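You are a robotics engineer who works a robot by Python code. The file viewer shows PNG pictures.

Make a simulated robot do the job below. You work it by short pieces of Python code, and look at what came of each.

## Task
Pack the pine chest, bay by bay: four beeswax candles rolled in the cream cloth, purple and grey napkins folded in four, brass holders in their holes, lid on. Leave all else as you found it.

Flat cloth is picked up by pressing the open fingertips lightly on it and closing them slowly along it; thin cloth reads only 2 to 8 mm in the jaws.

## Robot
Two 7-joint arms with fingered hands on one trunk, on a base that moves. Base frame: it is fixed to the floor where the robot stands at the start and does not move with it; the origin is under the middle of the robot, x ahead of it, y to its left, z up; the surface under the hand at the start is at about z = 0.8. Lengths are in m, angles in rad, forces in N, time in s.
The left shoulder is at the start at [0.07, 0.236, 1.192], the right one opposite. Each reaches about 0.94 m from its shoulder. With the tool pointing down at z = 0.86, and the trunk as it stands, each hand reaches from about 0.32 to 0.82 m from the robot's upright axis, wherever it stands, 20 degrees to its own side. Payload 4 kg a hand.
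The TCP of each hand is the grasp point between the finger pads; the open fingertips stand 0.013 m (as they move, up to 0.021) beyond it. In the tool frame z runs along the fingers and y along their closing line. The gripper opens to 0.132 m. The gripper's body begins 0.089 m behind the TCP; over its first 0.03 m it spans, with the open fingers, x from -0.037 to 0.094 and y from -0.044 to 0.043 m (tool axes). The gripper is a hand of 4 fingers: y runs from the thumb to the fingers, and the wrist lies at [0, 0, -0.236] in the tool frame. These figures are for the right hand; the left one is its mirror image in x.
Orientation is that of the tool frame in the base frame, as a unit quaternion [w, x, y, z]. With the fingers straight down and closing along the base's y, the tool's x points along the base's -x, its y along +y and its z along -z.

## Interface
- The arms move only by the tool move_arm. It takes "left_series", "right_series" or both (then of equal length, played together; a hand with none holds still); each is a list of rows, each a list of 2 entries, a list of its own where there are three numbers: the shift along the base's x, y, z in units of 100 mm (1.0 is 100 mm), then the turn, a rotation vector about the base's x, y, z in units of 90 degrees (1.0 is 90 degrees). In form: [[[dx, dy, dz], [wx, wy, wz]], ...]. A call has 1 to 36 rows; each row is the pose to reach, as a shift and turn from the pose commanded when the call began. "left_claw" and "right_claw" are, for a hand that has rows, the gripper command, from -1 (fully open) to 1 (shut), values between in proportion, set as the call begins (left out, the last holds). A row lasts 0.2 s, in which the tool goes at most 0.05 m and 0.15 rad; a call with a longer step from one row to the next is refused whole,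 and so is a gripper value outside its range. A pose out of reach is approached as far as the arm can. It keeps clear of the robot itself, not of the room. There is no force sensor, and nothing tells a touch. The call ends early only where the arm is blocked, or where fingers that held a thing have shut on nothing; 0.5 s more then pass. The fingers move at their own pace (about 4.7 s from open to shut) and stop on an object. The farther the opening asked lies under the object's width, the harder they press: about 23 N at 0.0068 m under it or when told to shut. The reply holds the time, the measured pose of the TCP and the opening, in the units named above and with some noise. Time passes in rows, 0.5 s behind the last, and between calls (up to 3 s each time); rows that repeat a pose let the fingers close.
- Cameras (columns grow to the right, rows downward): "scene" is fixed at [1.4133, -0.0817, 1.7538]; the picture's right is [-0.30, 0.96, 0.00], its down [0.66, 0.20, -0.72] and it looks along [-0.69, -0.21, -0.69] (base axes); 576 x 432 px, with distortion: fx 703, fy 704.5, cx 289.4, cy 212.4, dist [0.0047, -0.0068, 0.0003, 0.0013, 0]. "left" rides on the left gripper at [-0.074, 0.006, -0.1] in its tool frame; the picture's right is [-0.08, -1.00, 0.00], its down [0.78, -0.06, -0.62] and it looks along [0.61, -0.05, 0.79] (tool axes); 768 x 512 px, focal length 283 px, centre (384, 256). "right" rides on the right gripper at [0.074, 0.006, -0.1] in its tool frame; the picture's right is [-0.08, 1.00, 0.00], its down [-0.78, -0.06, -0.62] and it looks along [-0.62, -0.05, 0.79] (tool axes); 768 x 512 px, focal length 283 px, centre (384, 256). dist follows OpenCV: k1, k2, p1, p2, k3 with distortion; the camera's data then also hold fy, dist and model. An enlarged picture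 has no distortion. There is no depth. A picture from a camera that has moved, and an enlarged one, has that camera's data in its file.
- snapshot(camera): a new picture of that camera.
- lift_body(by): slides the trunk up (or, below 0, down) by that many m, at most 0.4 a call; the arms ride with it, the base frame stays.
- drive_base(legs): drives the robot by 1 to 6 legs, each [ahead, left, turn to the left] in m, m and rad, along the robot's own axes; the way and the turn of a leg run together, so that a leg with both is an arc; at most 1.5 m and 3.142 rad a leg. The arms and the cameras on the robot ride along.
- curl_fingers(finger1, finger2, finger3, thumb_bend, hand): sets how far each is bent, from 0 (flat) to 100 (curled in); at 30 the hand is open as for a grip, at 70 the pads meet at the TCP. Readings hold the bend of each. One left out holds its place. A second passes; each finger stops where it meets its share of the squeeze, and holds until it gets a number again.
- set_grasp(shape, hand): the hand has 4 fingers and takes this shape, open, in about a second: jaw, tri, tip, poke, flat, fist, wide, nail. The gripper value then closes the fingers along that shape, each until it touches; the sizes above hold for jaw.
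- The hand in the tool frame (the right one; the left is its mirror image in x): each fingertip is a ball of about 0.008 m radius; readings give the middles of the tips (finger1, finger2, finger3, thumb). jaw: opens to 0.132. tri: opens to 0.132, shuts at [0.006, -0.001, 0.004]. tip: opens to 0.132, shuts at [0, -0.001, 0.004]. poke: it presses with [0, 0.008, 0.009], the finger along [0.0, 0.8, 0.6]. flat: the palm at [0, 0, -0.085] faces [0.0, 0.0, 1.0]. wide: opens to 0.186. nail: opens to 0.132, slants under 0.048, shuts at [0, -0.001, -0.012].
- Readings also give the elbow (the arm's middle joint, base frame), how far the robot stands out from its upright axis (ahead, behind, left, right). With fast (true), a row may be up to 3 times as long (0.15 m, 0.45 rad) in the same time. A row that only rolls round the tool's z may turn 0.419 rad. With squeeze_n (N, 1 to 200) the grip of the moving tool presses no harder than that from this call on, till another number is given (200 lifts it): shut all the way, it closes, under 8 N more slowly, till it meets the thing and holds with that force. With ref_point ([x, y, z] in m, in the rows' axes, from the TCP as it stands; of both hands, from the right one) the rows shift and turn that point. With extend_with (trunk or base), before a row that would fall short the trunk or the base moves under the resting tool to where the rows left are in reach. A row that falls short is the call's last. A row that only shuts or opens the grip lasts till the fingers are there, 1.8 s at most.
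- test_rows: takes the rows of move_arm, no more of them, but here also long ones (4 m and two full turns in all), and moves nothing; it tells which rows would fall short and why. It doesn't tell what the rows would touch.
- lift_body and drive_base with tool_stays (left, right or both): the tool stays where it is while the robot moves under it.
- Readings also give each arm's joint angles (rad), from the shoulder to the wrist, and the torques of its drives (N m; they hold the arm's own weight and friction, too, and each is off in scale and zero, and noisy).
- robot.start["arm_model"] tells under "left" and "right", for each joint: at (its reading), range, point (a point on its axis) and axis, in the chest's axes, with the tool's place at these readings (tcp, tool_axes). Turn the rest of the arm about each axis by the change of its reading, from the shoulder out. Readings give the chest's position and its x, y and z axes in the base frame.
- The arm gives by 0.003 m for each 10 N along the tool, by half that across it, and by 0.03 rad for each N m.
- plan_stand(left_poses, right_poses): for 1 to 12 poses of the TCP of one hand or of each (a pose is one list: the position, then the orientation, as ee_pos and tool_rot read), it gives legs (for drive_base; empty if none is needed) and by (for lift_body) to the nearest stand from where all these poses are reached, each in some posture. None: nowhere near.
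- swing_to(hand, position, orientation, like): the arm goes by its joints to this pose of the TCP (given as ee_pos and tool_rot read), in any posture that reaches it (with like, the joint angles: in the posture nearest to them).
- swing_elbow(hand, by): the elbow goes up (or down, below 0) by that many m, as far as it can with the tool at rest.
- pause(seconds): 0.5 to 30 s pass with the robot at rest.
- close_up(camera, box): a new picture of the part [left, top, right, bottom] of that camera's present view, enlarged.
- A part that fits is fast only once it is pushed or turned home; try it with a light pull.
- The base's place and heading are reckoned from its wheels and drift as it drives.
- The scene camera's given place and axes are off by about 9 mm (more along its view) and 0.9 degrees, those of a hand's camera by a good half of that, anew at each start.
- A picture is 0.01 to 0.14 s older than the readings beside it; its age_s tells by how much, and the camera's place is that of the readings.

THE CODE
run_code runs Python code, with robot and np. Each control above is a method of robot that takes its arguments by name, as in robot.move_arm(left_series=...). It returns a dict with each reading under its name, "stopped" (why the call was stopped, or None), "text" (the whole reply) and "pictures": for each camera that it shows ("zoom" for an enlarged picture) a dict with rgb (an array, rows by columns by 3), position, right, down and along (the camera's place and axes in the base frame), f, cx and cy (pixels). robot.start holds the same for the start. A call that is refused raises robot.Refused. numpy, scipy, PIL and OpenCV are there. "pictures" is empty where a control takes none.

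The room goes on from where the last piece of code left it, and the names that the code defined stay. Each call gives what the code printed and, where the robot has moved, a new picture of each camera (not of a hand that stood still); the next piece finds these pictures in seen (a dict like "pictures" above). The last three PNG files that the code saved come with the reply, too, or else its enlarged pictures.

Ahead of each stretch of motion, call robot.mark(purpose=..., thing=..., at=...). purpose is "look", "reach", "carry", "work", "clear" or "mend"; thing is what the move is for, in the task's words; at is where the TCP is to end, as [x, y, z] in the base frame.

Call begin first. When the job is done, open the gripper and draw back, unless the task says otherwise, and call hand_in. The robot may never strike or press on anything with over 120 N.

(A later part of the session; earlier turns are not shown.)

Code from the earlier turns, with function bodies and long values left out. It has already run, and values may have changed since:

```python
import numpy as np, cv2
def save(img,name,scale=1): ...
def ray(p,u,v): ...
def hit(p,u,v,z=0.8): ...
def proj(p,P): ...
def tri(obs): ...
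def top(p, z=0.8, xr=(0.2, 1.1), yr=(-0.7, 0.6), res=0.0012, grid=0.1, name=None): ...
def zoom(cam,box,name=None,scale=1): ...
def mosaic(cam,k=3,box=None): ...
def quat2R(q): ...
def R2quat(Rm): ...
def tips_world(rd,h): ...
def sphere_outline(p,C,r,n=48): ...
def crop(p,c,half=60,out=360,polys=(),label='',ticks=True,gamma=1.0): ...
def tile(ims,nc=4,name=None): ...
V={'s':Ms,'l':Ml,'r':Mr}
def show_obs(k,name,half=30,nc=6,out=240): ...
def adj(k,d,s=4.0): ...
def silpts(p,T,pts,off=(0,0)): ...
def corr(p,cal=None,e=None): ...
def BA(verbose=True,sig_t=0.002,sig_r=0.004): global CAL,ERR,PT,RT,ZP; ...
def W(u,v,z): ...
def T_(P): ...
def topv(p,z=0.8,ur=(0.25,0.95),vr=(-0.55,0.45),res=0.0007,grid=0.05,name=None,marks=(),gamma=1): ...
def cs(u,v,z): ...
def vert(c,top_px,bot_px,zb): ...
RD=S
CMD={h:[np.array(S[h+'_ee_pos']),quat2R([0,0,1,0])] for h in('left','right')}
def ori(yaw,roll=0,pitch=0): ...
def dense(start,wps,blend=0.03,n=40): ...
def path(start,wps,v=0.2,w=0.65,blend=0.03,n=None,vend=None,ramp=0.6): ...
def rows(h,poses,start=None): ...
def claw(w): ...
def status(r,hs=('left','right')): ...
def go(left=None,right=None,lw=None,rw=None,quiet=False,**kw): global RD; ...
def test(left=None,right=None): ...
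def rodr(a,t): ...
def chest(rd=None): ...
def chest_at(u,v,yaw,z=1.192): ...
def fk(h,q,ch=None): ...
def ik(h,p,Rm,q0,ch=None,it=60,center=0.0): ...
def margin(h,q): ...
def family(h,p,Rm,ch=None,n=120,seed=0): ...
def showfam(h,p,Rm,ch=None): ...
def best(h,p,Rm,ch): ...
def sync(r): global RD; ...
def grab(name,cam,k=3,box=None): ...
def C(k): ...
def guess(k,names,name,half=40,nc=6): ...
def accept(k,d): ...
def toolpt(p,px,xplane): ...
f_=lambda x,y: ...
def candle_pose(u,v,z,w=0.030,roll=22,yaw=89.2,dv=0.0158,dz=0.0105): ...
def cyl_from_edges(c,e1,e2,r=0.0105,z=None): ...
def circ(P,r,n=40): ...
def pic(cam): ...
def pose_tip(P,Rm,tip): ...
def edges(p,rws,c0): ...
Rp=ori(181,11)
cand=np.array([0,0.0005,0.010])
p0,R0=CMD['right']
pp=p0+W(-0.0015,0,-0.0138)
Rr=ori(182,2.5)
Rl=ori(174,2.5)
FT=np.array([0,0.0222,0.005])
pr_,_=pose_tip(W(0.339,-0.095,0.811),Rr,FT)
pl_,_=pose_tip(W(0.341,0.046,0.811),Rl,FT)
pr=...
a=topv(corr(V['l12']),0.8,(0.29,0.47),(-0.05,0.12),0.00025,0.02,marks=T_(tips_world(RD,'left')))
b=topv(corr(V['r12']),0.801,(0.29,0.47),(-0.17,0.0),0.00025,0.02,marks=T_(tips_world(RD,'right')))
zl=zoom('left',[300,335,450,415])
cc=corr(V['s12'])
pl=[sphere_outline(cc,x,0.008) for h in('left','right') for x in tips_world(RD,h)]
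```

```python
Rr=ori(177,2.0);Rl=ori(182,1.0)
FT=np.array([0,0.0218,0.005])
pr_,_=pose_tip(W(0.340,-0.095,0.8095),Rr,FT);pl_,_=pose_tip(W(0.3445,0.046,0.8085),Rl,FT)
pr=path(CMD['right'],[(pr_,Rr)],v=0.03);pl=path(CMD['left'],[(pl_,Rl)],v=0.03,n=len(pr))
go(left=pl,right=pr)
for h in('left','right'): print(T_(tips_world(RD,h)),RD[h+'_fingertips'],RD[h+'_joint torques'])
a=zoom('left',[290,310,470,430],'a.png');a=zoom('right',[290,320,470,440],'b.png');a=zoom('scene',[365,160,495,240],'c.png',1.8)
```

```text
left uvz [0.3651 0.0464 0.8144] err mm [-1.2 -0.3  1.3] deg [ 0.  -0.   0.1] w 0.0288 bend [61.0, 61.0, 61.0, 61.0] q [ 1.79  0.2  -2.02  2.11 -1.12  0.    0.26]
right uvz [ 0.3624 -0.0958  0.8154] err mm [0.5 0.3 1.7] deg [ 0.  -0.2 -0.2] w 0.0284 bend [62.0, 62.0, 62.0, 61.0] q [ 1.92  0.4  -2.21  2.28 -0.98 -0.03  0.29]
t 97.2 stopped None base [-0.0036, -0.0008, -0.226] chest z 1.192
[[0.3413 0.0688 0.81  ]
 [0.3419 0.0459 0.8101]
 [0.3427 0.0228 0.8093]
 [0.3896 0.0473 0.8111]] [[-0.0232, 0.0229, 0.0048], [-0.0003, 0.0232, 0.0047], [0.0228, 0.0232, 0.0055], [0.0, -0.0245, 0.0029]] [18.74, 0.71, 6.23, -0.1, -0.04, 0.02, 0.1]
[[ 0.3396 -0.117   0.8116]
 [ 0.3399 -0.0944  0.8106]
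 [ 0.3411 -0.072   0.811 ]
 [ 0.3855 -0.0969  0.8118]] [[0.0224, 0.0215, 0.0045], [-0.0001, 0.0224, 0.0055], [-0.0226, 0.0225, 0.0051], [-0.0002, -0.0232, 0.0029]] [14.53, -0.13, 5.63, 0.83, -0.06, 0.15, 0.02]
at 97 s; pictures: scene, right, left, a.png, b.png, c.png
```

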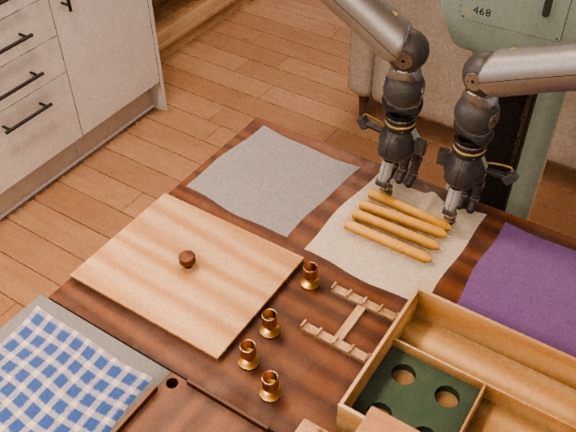

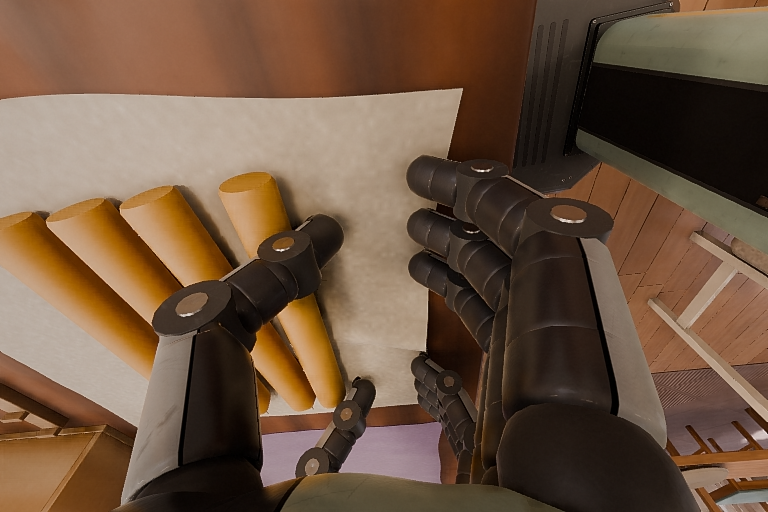

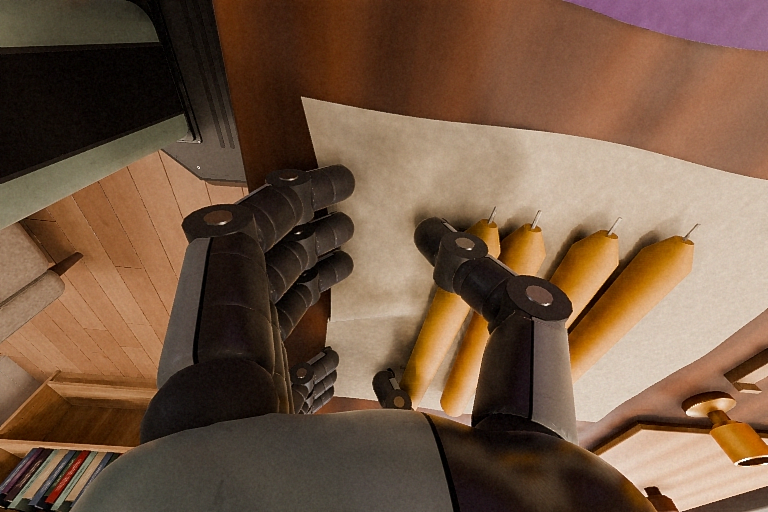

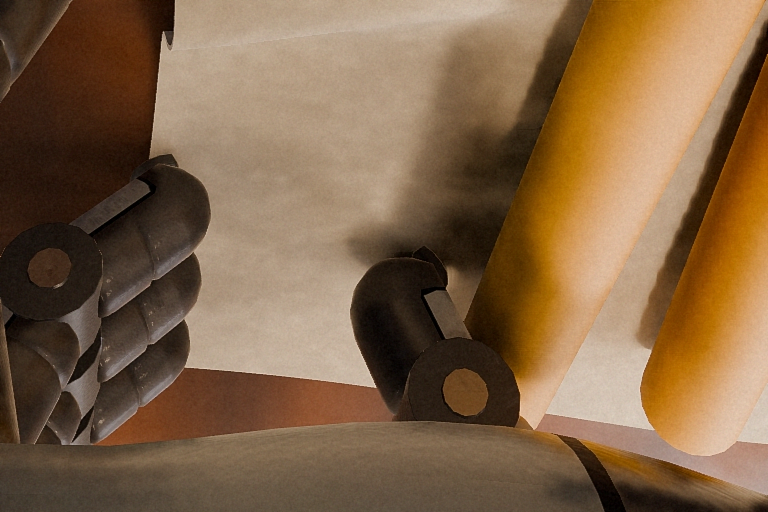

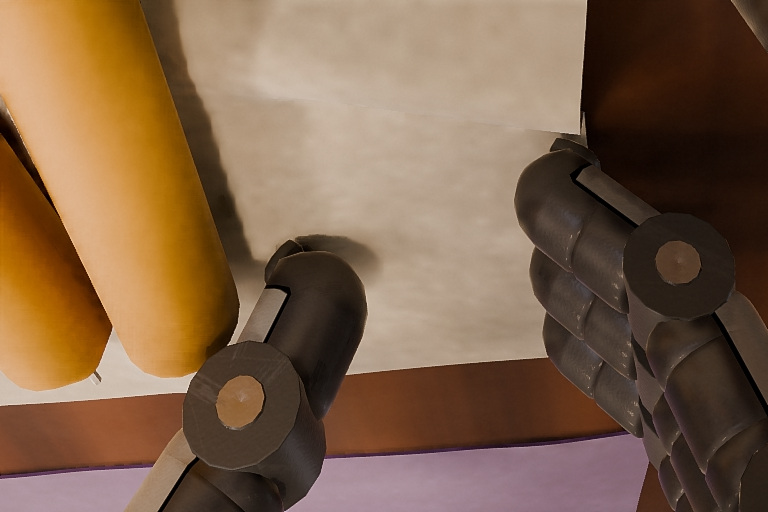

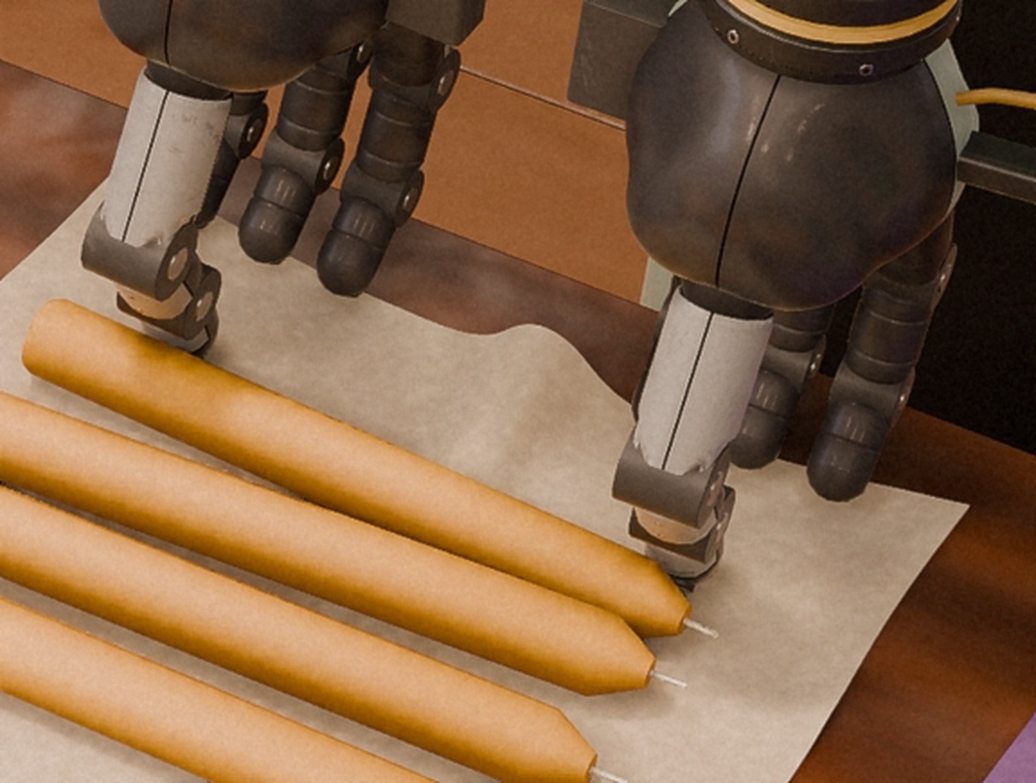

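```python
robot.mark(purpose='work',thing='cream cloth, near edge',at=(CMD['right'][0]+W(0.008,0,0)).tolist())
pr=path(CMD['right'],[(CMD['right'][0]+W(0.008,0,0.0002),None)],n=5,ramp=0.2)
pl=path(CMD['left'],[(CMD['left'][0]+W(0.008,0,-0.0007),None)],n=5,ramp=0.2)
go(left=pl+pl[-1:]*3,right=pr+pr[-1:]*3,lw=0,rw=0,squeeze_n=15)
for h in('left','right'): print(T_(tips_world(RD,h)),RD[h+'_fingertips'],RD[h+'_joint torques'])
a=zoom('left',[260,140,500,420],'a.png');a=zoom('right',[260,140,500,420],'b.png');a=zoom('scene',[365,160,495,240],'c.png',1.8)
```

```text
left uvz [0.3716 0.0462 0.8155] err mm [-2.8 -0.6  3.1] deg [-0.1  0.2  0. ] w 0.0 bend [76.0, 70.0, 75.0, 70.0] q [ 1.79  0.2  -2.02  2.08 -1.11  0.02  0.24]
right uvz [ 0.3694 -0.0955  0.8164] err mm [-0.5  0.7  2.5] deg [ 0.   0.2 -0.2] w 0.0 bend [76.0, 70.0, 77.0, 71.0] q [ 1.92  0.41 -2.21  2.26 -0.98 -0.01  0.26]
t 101.0 stopped None base [-0.0037, -0.0007, -0.226] chest z 1.1919
[[0.3777 0.0688 0.814 ]
 [0.3649 0.0458 0.8084]
 [0.3783 0.0234 0.8128]
 [0.3802 0.0464 0.8116]] [[-0.0224, -0.007, 0.0013], [0.0002, 0.0065, 0.0072], [0.023, -0.006, 0.0026], [0.0001, -0.0087, 0.0037]] [17.93, 0.2, 5.6, -0.99, -0.22, -0.37, 0.1]
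[[ 0.3731 -0.1192  0.8154]
 [ 0.3627 -0.0952  0.8098]
 [ 0.3784 -0.0726  0.8151]
 [ 0.3753 -0.0961  0.8141]] [[0.0235, -0.005, 0.0008], [0.0001, 0.0065, 0.0069], [-0.0233, -0.0077, 0.001], [0.0003, -0.006, 0.0021]] [14.95, -0.05, 5.5, -0.23, -0.16, -0.45, -0.03]
at 103 s; pictures: scene, right, left, a.png, b.png, c.png
```

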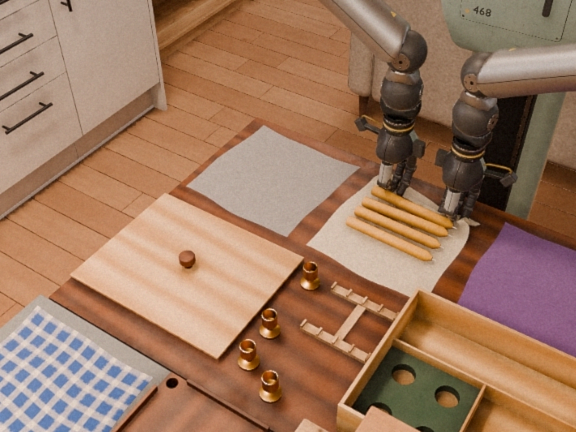

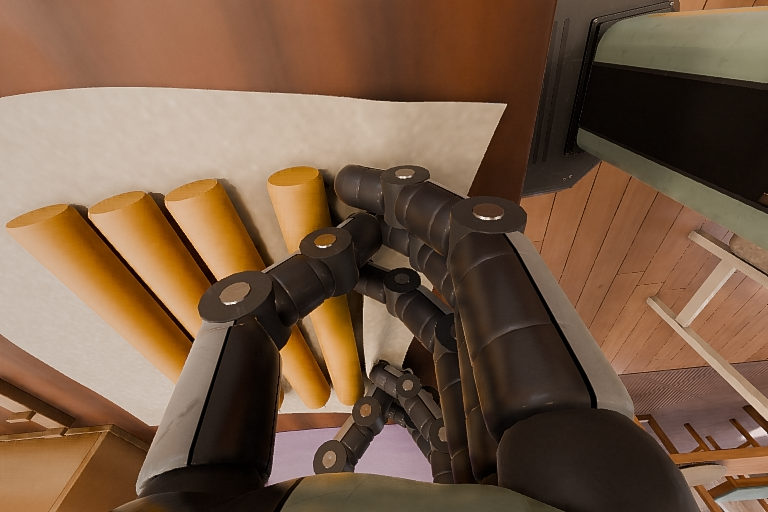

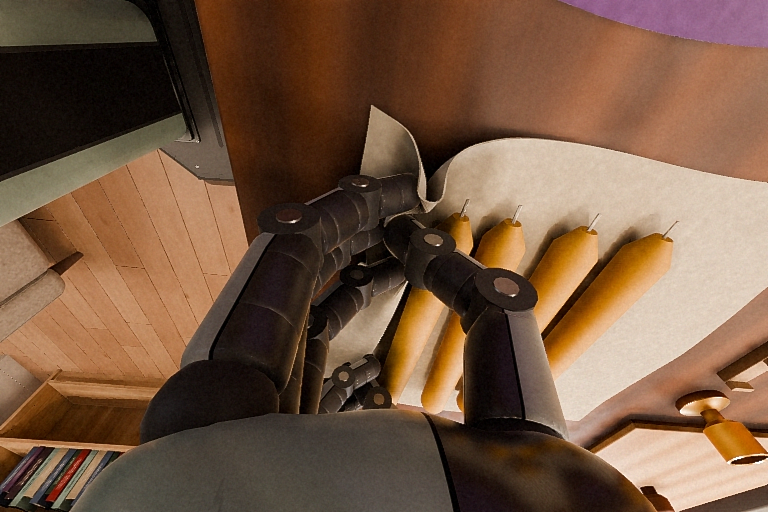

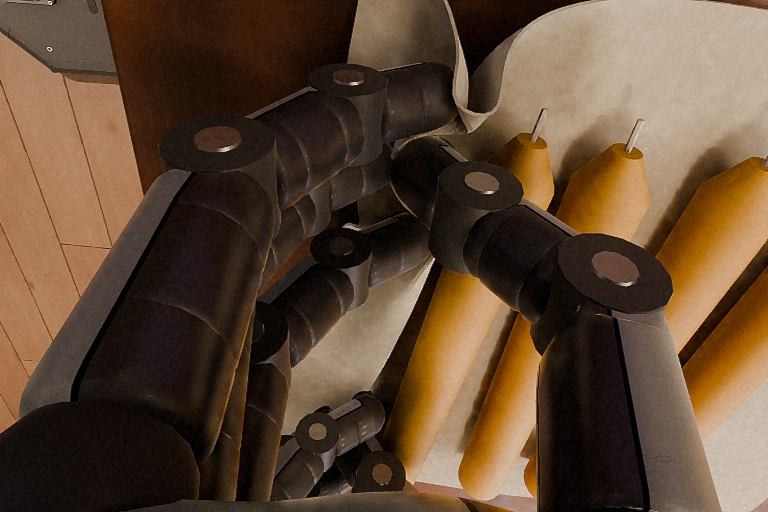

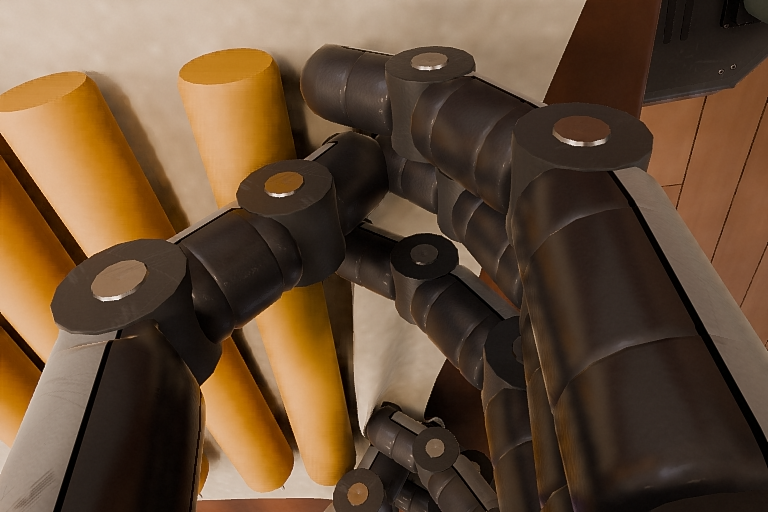

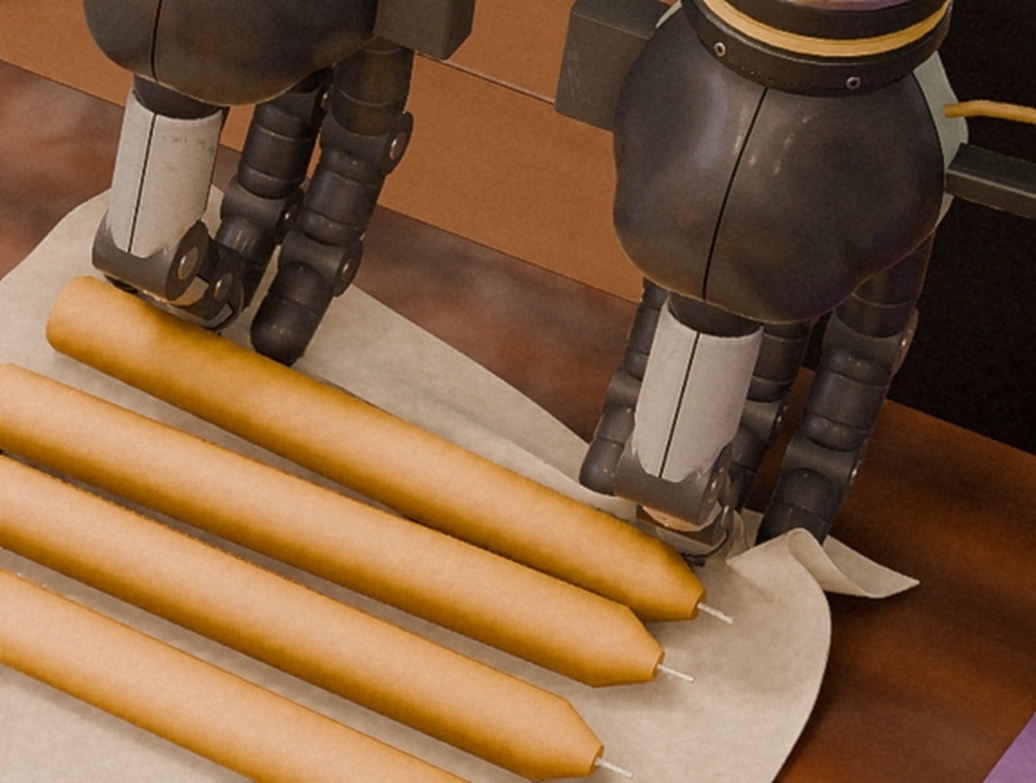

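```python
def zg(cam,box,gamma=0.6,scale=1):
    z=zoom(cam,box);im=(255*(z['rgb']/255.)**gamma).astype(np.uint8)
    return cv2.resize(im,None,fx=scale,fy=scale,interpolation=cv2.INTER_CUBIC)
save(np.hstack([zg('left',[340,170,468,256]),zg('left',[300,325,428,411])]),'a.png')
save(np.hstack([zg('right',[320,190,448,276]),zg('right',[325,335,453,421])]),'b.png')
save(np.hstack([zg('scene',[360,160,456,232],0.7,1.4),zg('scene',[410,175,506,247],0.7,1.4)]),'c.png')
```

```text
at 108 s; pictures: a.png, b.png, c.png
```

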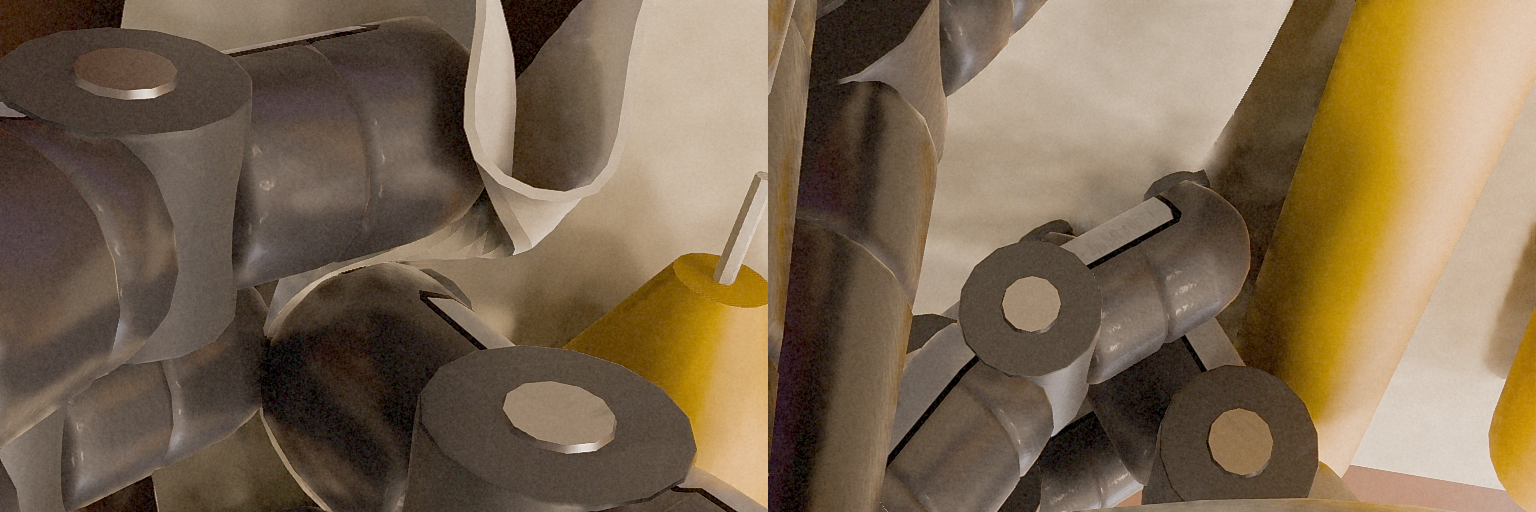

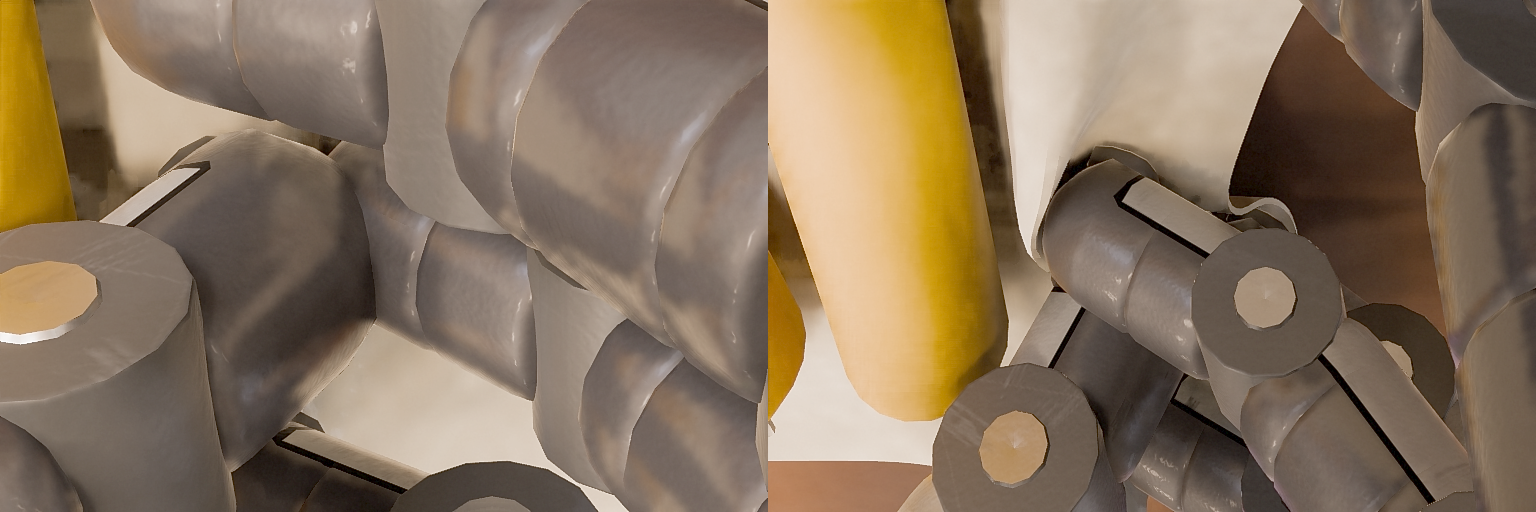

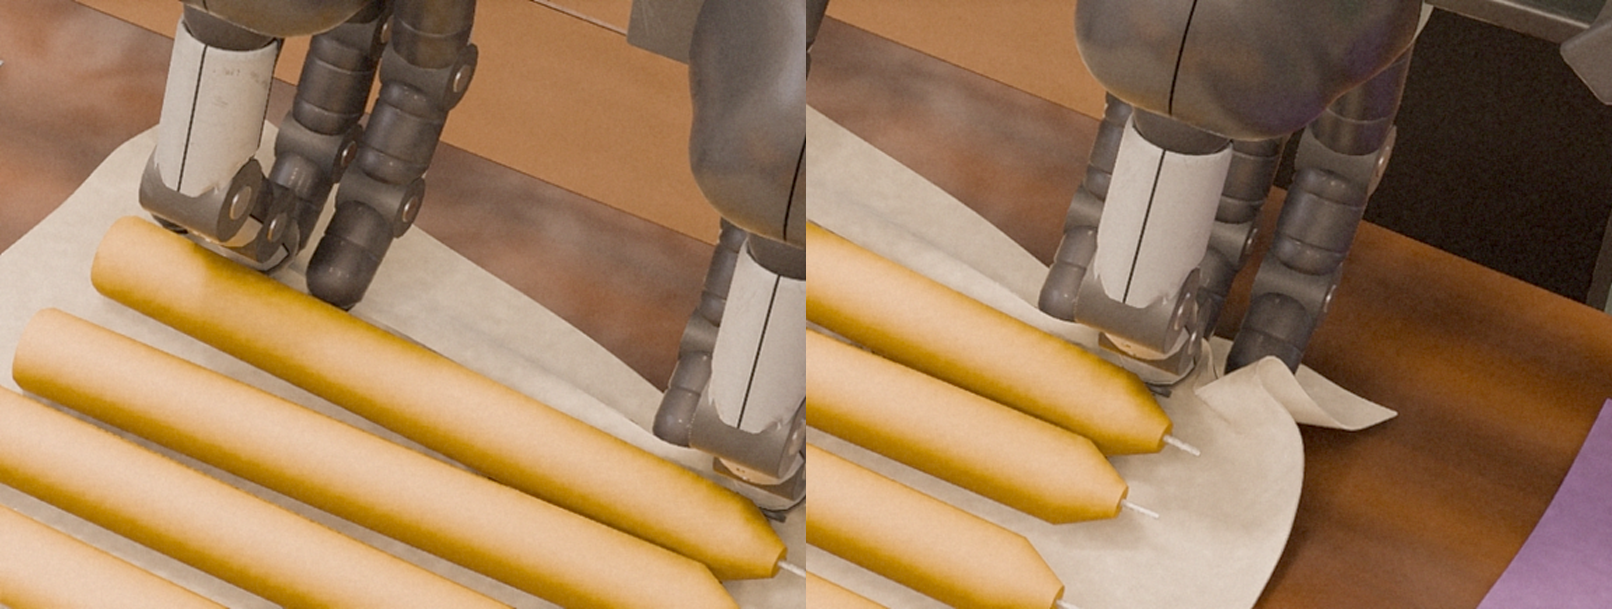

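```python
pr=path(CMD['right'],[(CMD['right'][0]+W(0.002,0,0.022),None)],v=0.04)
pl=path(CMD['left'],[(CMD['left'][0]+W(0.002,0,0.022),None)],v=0.04,n=len(pr))
robot.mark(purpose='work',thing='cream cloth, near edge',at=pr[-1][0].tolist())
go(left=pl,right=pr)
for h in('left','right'): print(RD[h+'_fingertips'])
save(np.hstack([zg('left',[330,150,490,256]),zg('left',[290,305,450,411])]),'a.png')
save(np.hstack([zg('right',[300,170,460,276]),zg('right',[310,315,470,421])]),'b.png')
save(zg('scene',[350,150,500,250],0.7,2),'c.png')
```

```text
left uvz [0.3752 0.0468 0.8351] err mm [-1.1  0.1  0.7] deg [-0.   0.1  0.1] w 0.0 bend [76.0, 69.0, 77.0, 70.0] q [ 1.84  0.21 -2.    2.1  -1.12  0.06  0.26]
right uvz [ 0.3722 -0.0963  0.8358] err mm [ 0.2 -0.2 -0.1] deg [-0.   0.1 -0.2] w 0.0 bend [73.0, 70.0, 74.0, 71.0] q [ 1.96  0.43 -2.18  2.28 -1.    0.04  0.28]
t 110.4 stopped None base [-0.0036, -0.0007, -0.226] chest z 1.1919
[[-0.0224, -0.007, 0.0013], [-0.0003, 0.0083, 0.0066], [0.0228, -0.0086, 0.0013], [0.0003, -0.0082, 0.0037]]
[[0.0225, -0.0009, 0.0026], [0.0002, 0.0072, 0.0054], [-0.0229, -0.0005, 0.0026], [-0.0003, -0.0066, 0.0036]]
at 114 s; pictures: scene, right, left, a.png, b.png, c.png
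```

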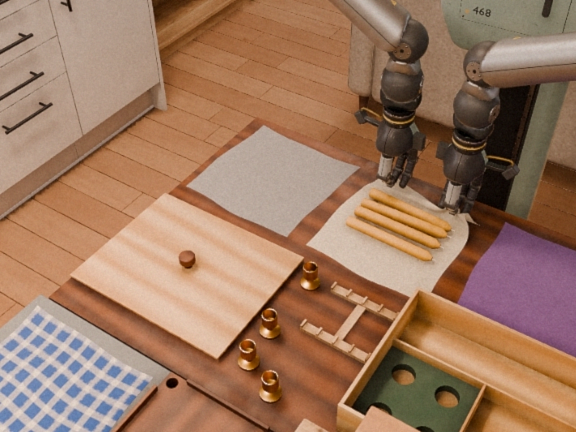

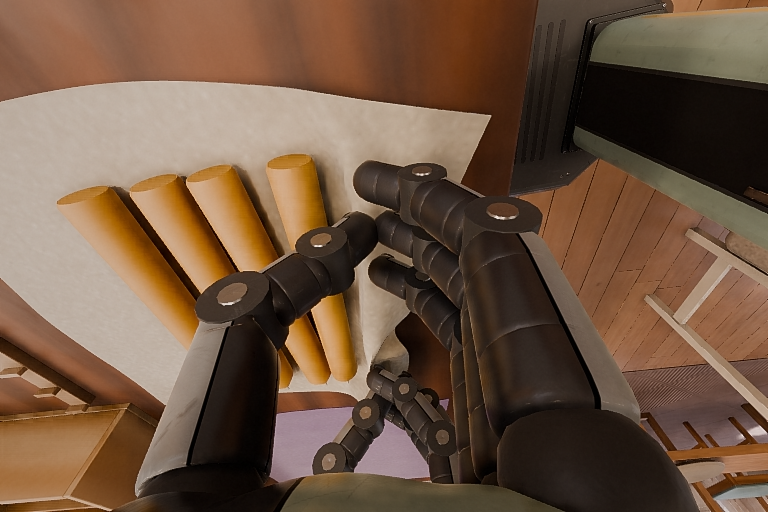

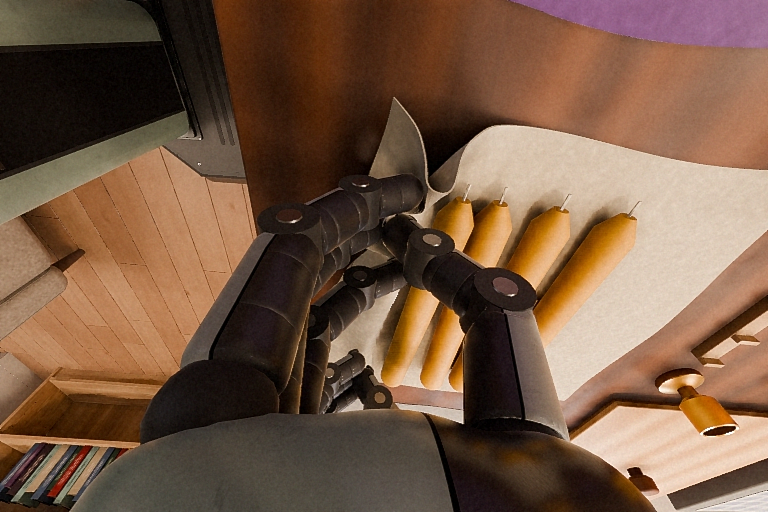

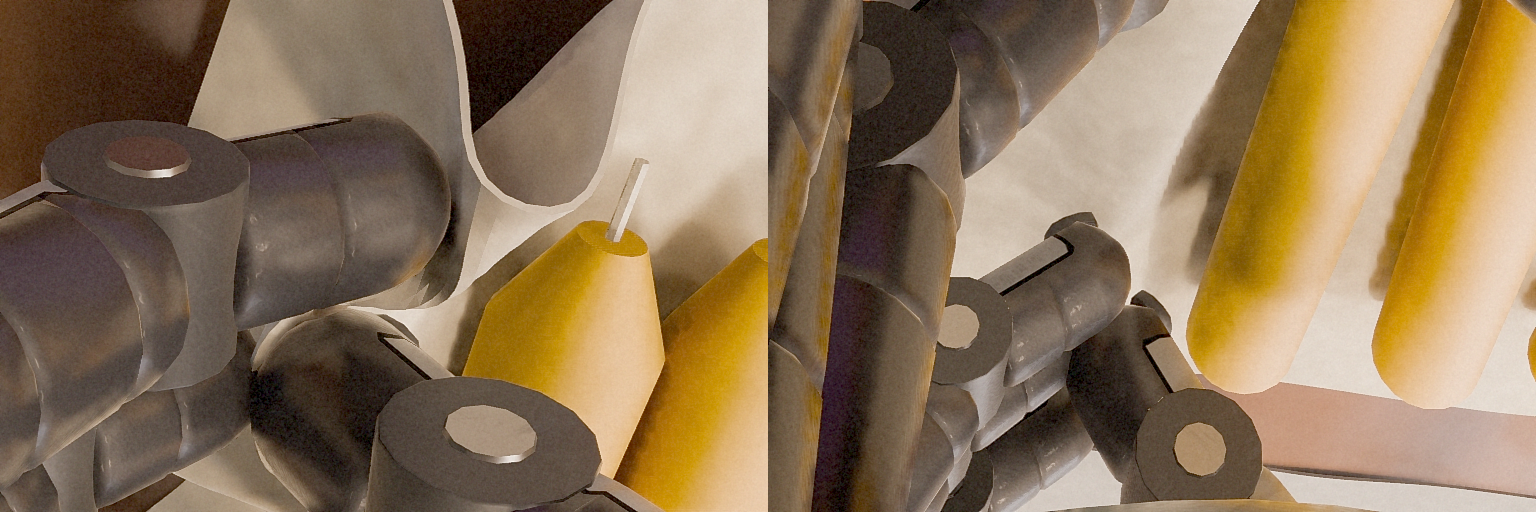

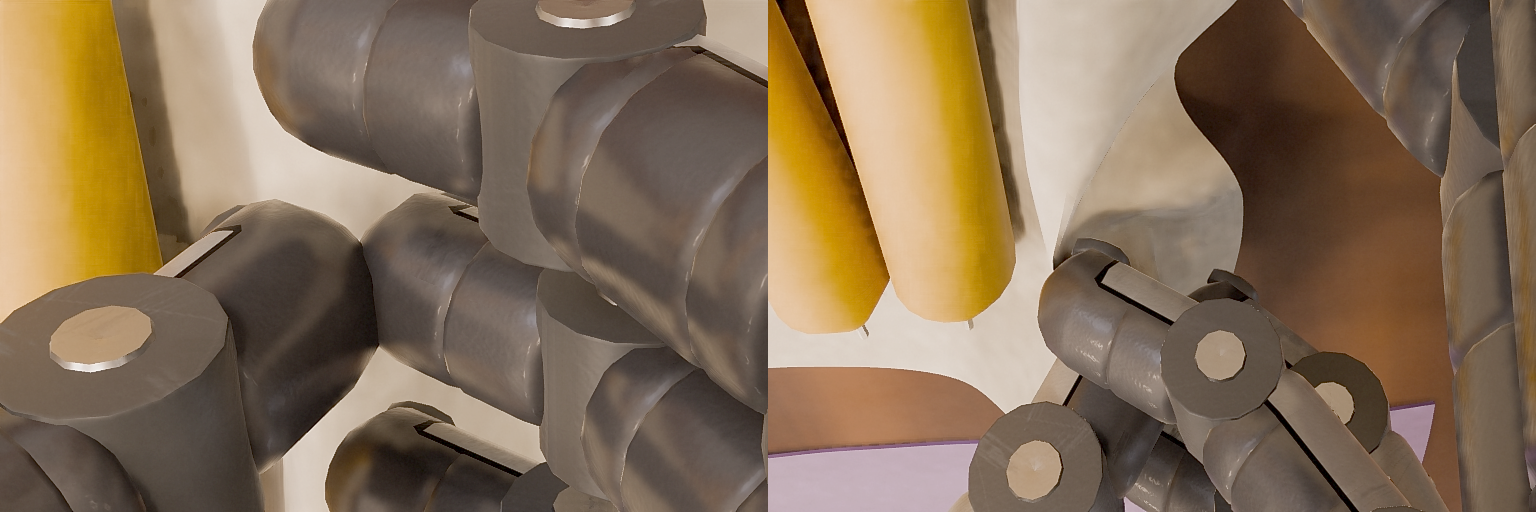

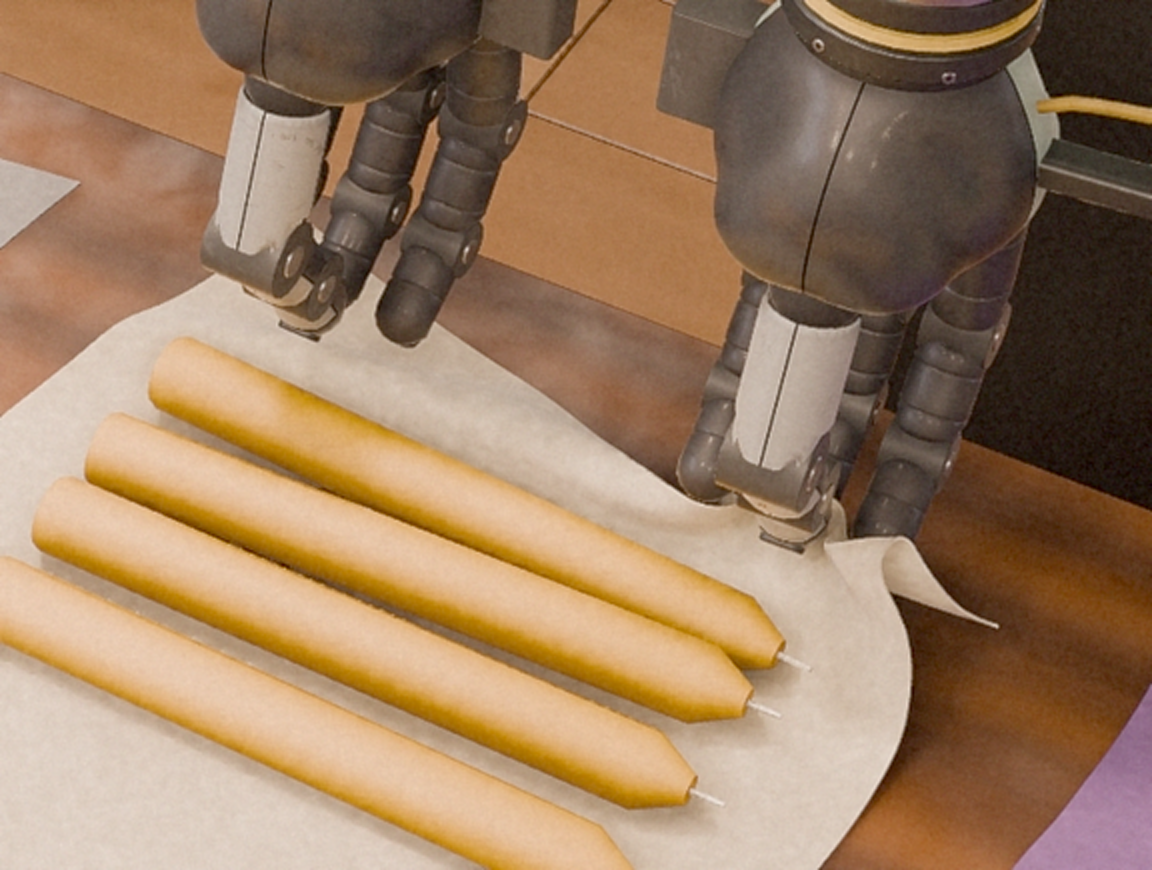

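```python
grab('r13','right',3,[0,0,640,430]);grab('s13','scene',5,[300,150,500,300])
b=topv(corr(V['r13']),0.801,(0.28,0.55),(-0.19,0.12),0.0004,0.02,marks=T_(tips_world(RD,'right')))
a=topv(corr(V['s13']),0.8,(0.28,0.55),(-0.19,0.12),0.0004,0.02)
save(np.hstack([a,b]),'a.png')
save((255*(V['r13']['rgb']/255.)**1.3).astype(np.uint8)[100:1290,600:1700],'b.png')
```

```text
at 124 s; pictures: a.png, b.png
```

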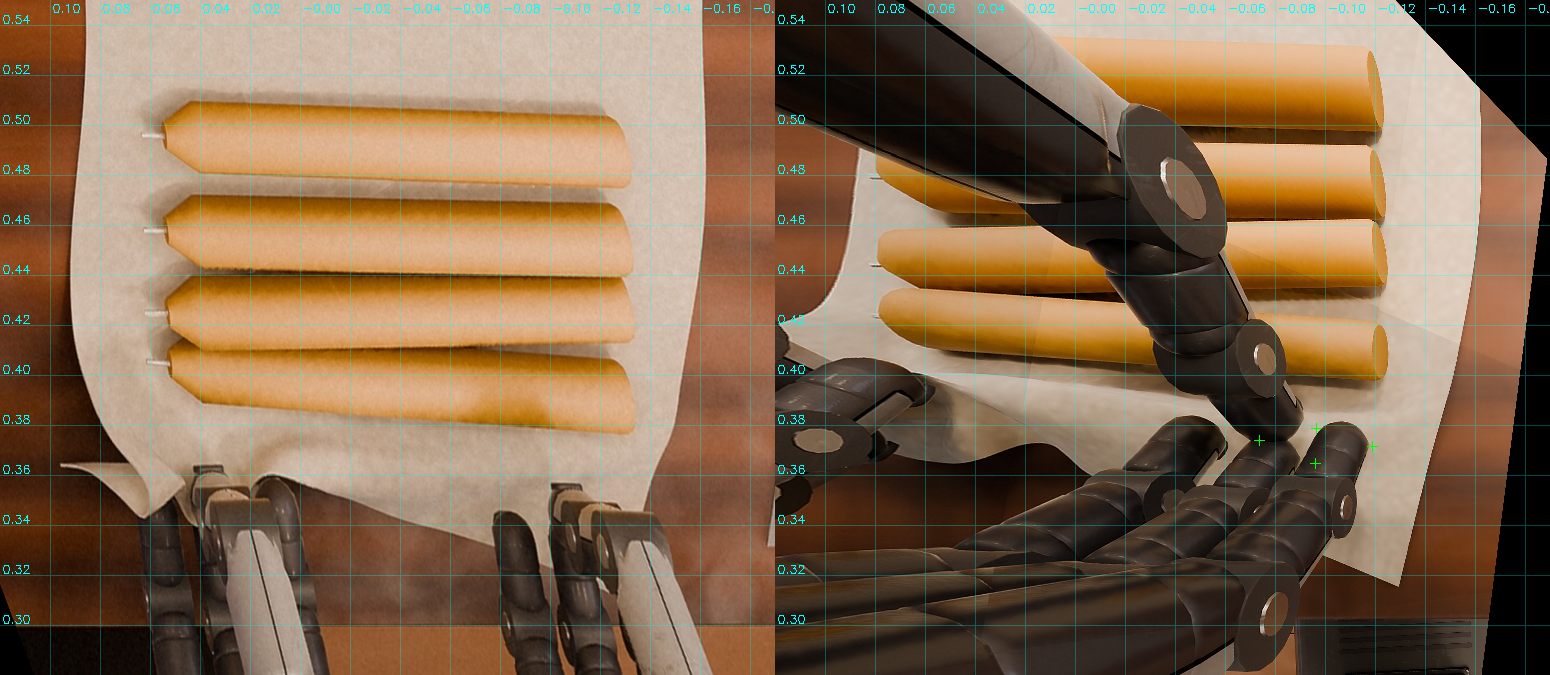

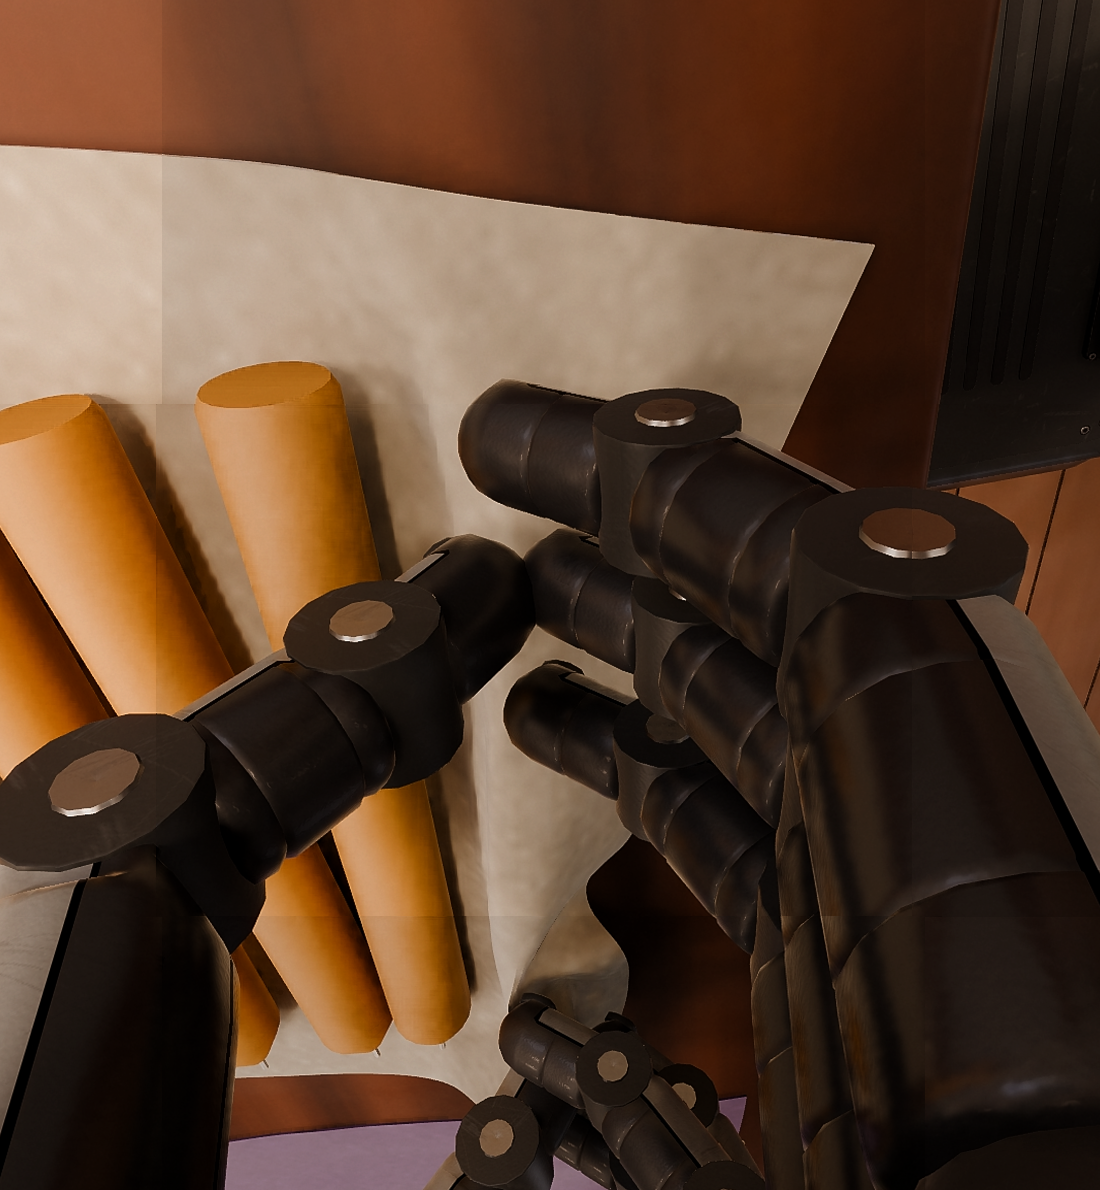

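```python
Rr=ori(176,0.0)
FT=np.array([0,0.0237,0.005])
pr_,_=pose_tip(W(0.337,-0.092,0.8078),Rr,FT)
robot.mark(purpose='mend',thing='cream cloth, near edge',at=pr_.tolist())
pr=path(CMD['right'],[(pr_+W(0,0,0.016),Rr,0.008),(pr_,Rr)],v=0.02,n=12)
go(right=pr,rw=0.033)
print(T_(tips_world(RD,'right')),RD['right_fingertips'],RD['right_joint torques'])
pr=path(CMD['right'],[(CMD['right'][0]+W(0.014,0,0.0),None)],n=6,ramp=0.2)
go(right=pr+pr[-1:]*3,rw=0,squeeze_n=15)
print(T_(tips_world(RD,'right')),RD['right_fingertips'],RD['right_joint torques'])
save(np.hstack([zg('right',[300,150,480,270]),zg('left',[290,305,450,411])]),'a.png')
```

```text
right uvz [ 0.361  -0.0934  0.815 ] err mm [0.4 0.2 2.2] deg [0.1 0.1 0.3] w 0.0328 bend [60.0, 60.0, 60.0, 60.0] q [ 1.92  0.39 -2.22  2.3  -0.98 -0.07  0.33]
t 128.1 stopped None base [-0.0036, -0.0008, -0.226] chest z 1.1919
[[ 0.3361 -0.1147  0.8098]
 [ 0.3374 -0.0915  0.8101]
 [ 0.3387 -0.0687  0.8105]
 [ 0.3875 -0.0947  0.8109]] [[0.0229, 0.0235, 0.0052], [-0.0004, 0.0237, 0.0049], [-0.0232, 0.0239, 0.0046], [-0.0004, -0.0265, 0.0041]] [14.17, 0.05, 5.0, 0.99, 0.06, 0.07, 0.04]
right uvz [ 0.3737 -0.0929  0.8154] err mm [-1.   0.8  2.6] deg [0.2 0.4 0.3] w 0.0 bend [75.0, 70.0, 76.0, 70.0] q [ 1.92  0.4  -2.22  2.26 -0.98 -0.04  0.29]
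t 132.6 stopped None base [-0.0036, -0.0007, -0.226] chest z 1.192
[[ 0.3752 -0.1155  0.8136]
 [ 0.3665 -0.0922  0.8095]
 [ 0.3823 -0.0701  0.8124]
 [ 0.3819 -0.0929  0.8118]] [[0.0225, -0.003, 0.0017], [-0.0002, 0.0072, 0.006], [-0.0233, -0.0072, 0.003], [-0.0005, -0.0082, 0.0035]] [14.76, -0.04, 4.68, -0.53, -0.32, -0.5, 0.02]
at 134 s; pictures: scene, right, a.png
```

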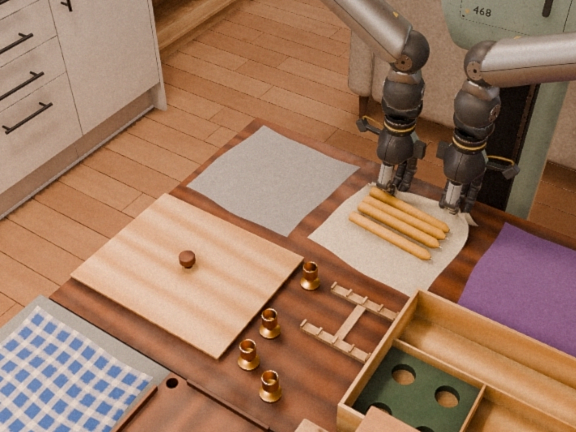

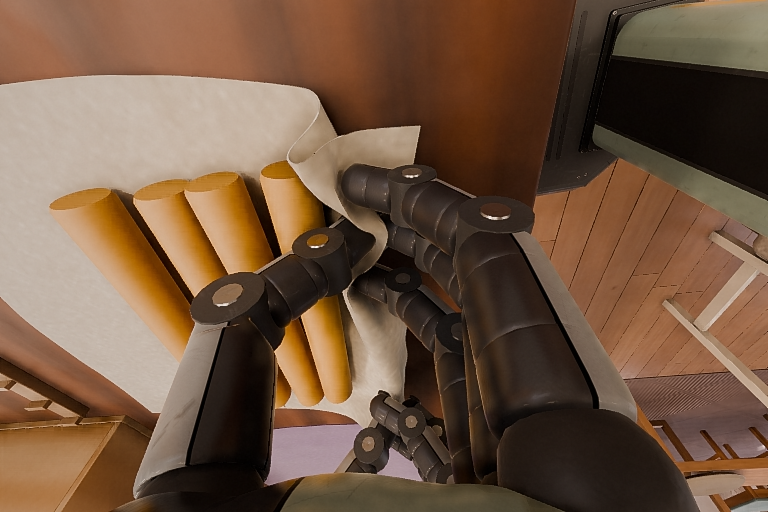

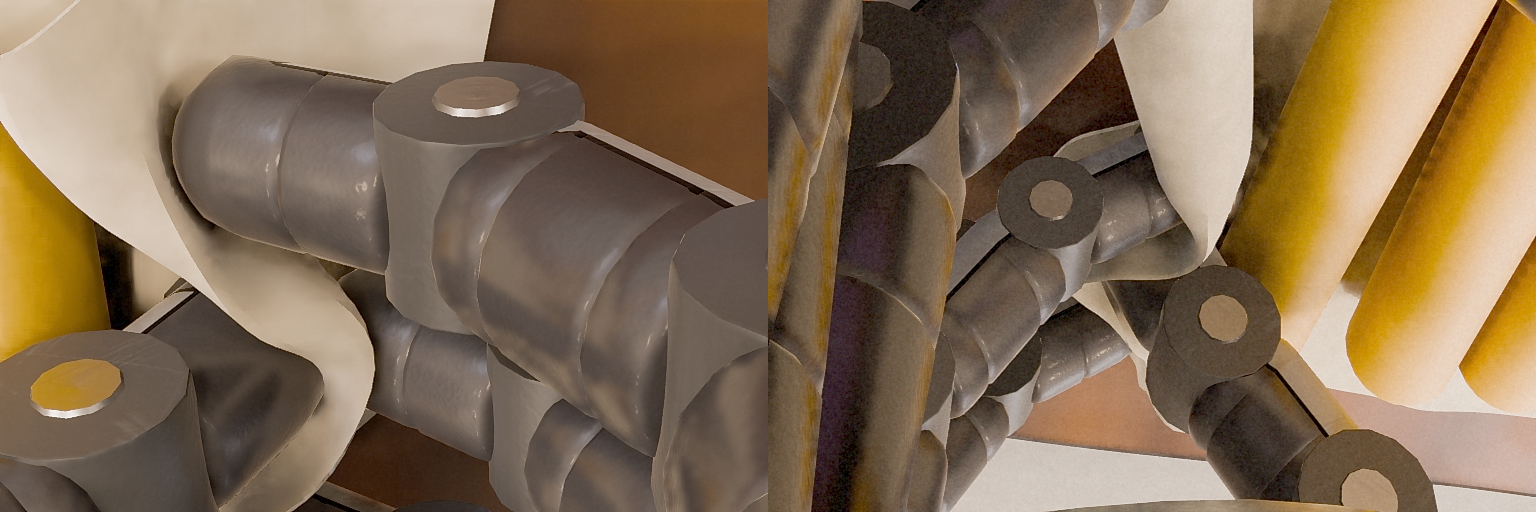

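```python
Rr=ori(180,0);Rl=ori(180,0)
pr=path(CMD['right'],[(W(0.377,-0.094,0.843),Rr,0.02),(W(0.405,-0.095,0.853),Rr,0.02),(W(0.44,-0.095,0.850),Rr)],v=0.04)
pl=path(CMD['left'],[(W(0.379,0.047,0.844),Rl,0.02),(W(0.405,0.047,0.853),Rl,0.02),(W(0.44,0.047,0.850),Rl)],v=0.04,n=len(pr)-3);pl=[tuple(CMD['left'])]*3+pl
robot.mark(purpose='work',thing='cream cloth over the candles',at=W(0.485,-0.095,0.845).tolist())
go(left=pl,right=pr)
save(zg('scene',[320,160,500,295],0.8,2),'c.png')
```

```text
left uvz [0.4382 0.0472 0.8509] err mm [-1.8  0.2  0.9] deg [-0.1 -0.1  0.3] w 0.0 bend [76.0, 69.0, 77.0, 70.0] q [ 1.87  0.22 -2.    1.93 -1.13  0.14  0.06]
right uvz [ 0.4399 -0.095   0.8495] err mm [-0.1 -0.  -0.5] deg [0.2 0.3 0.2] w 0.0 bend [75.0, 69.0, 76.0, 71.0] q [ 2.    0.43 -2.2   2.1  -1.    0.13  0.07]
t 136.9 stopped None base [-0.0036, -0.0008, -0.226] chest z 1.192
at 138 s; pictures: scene, right, left, c.png
```

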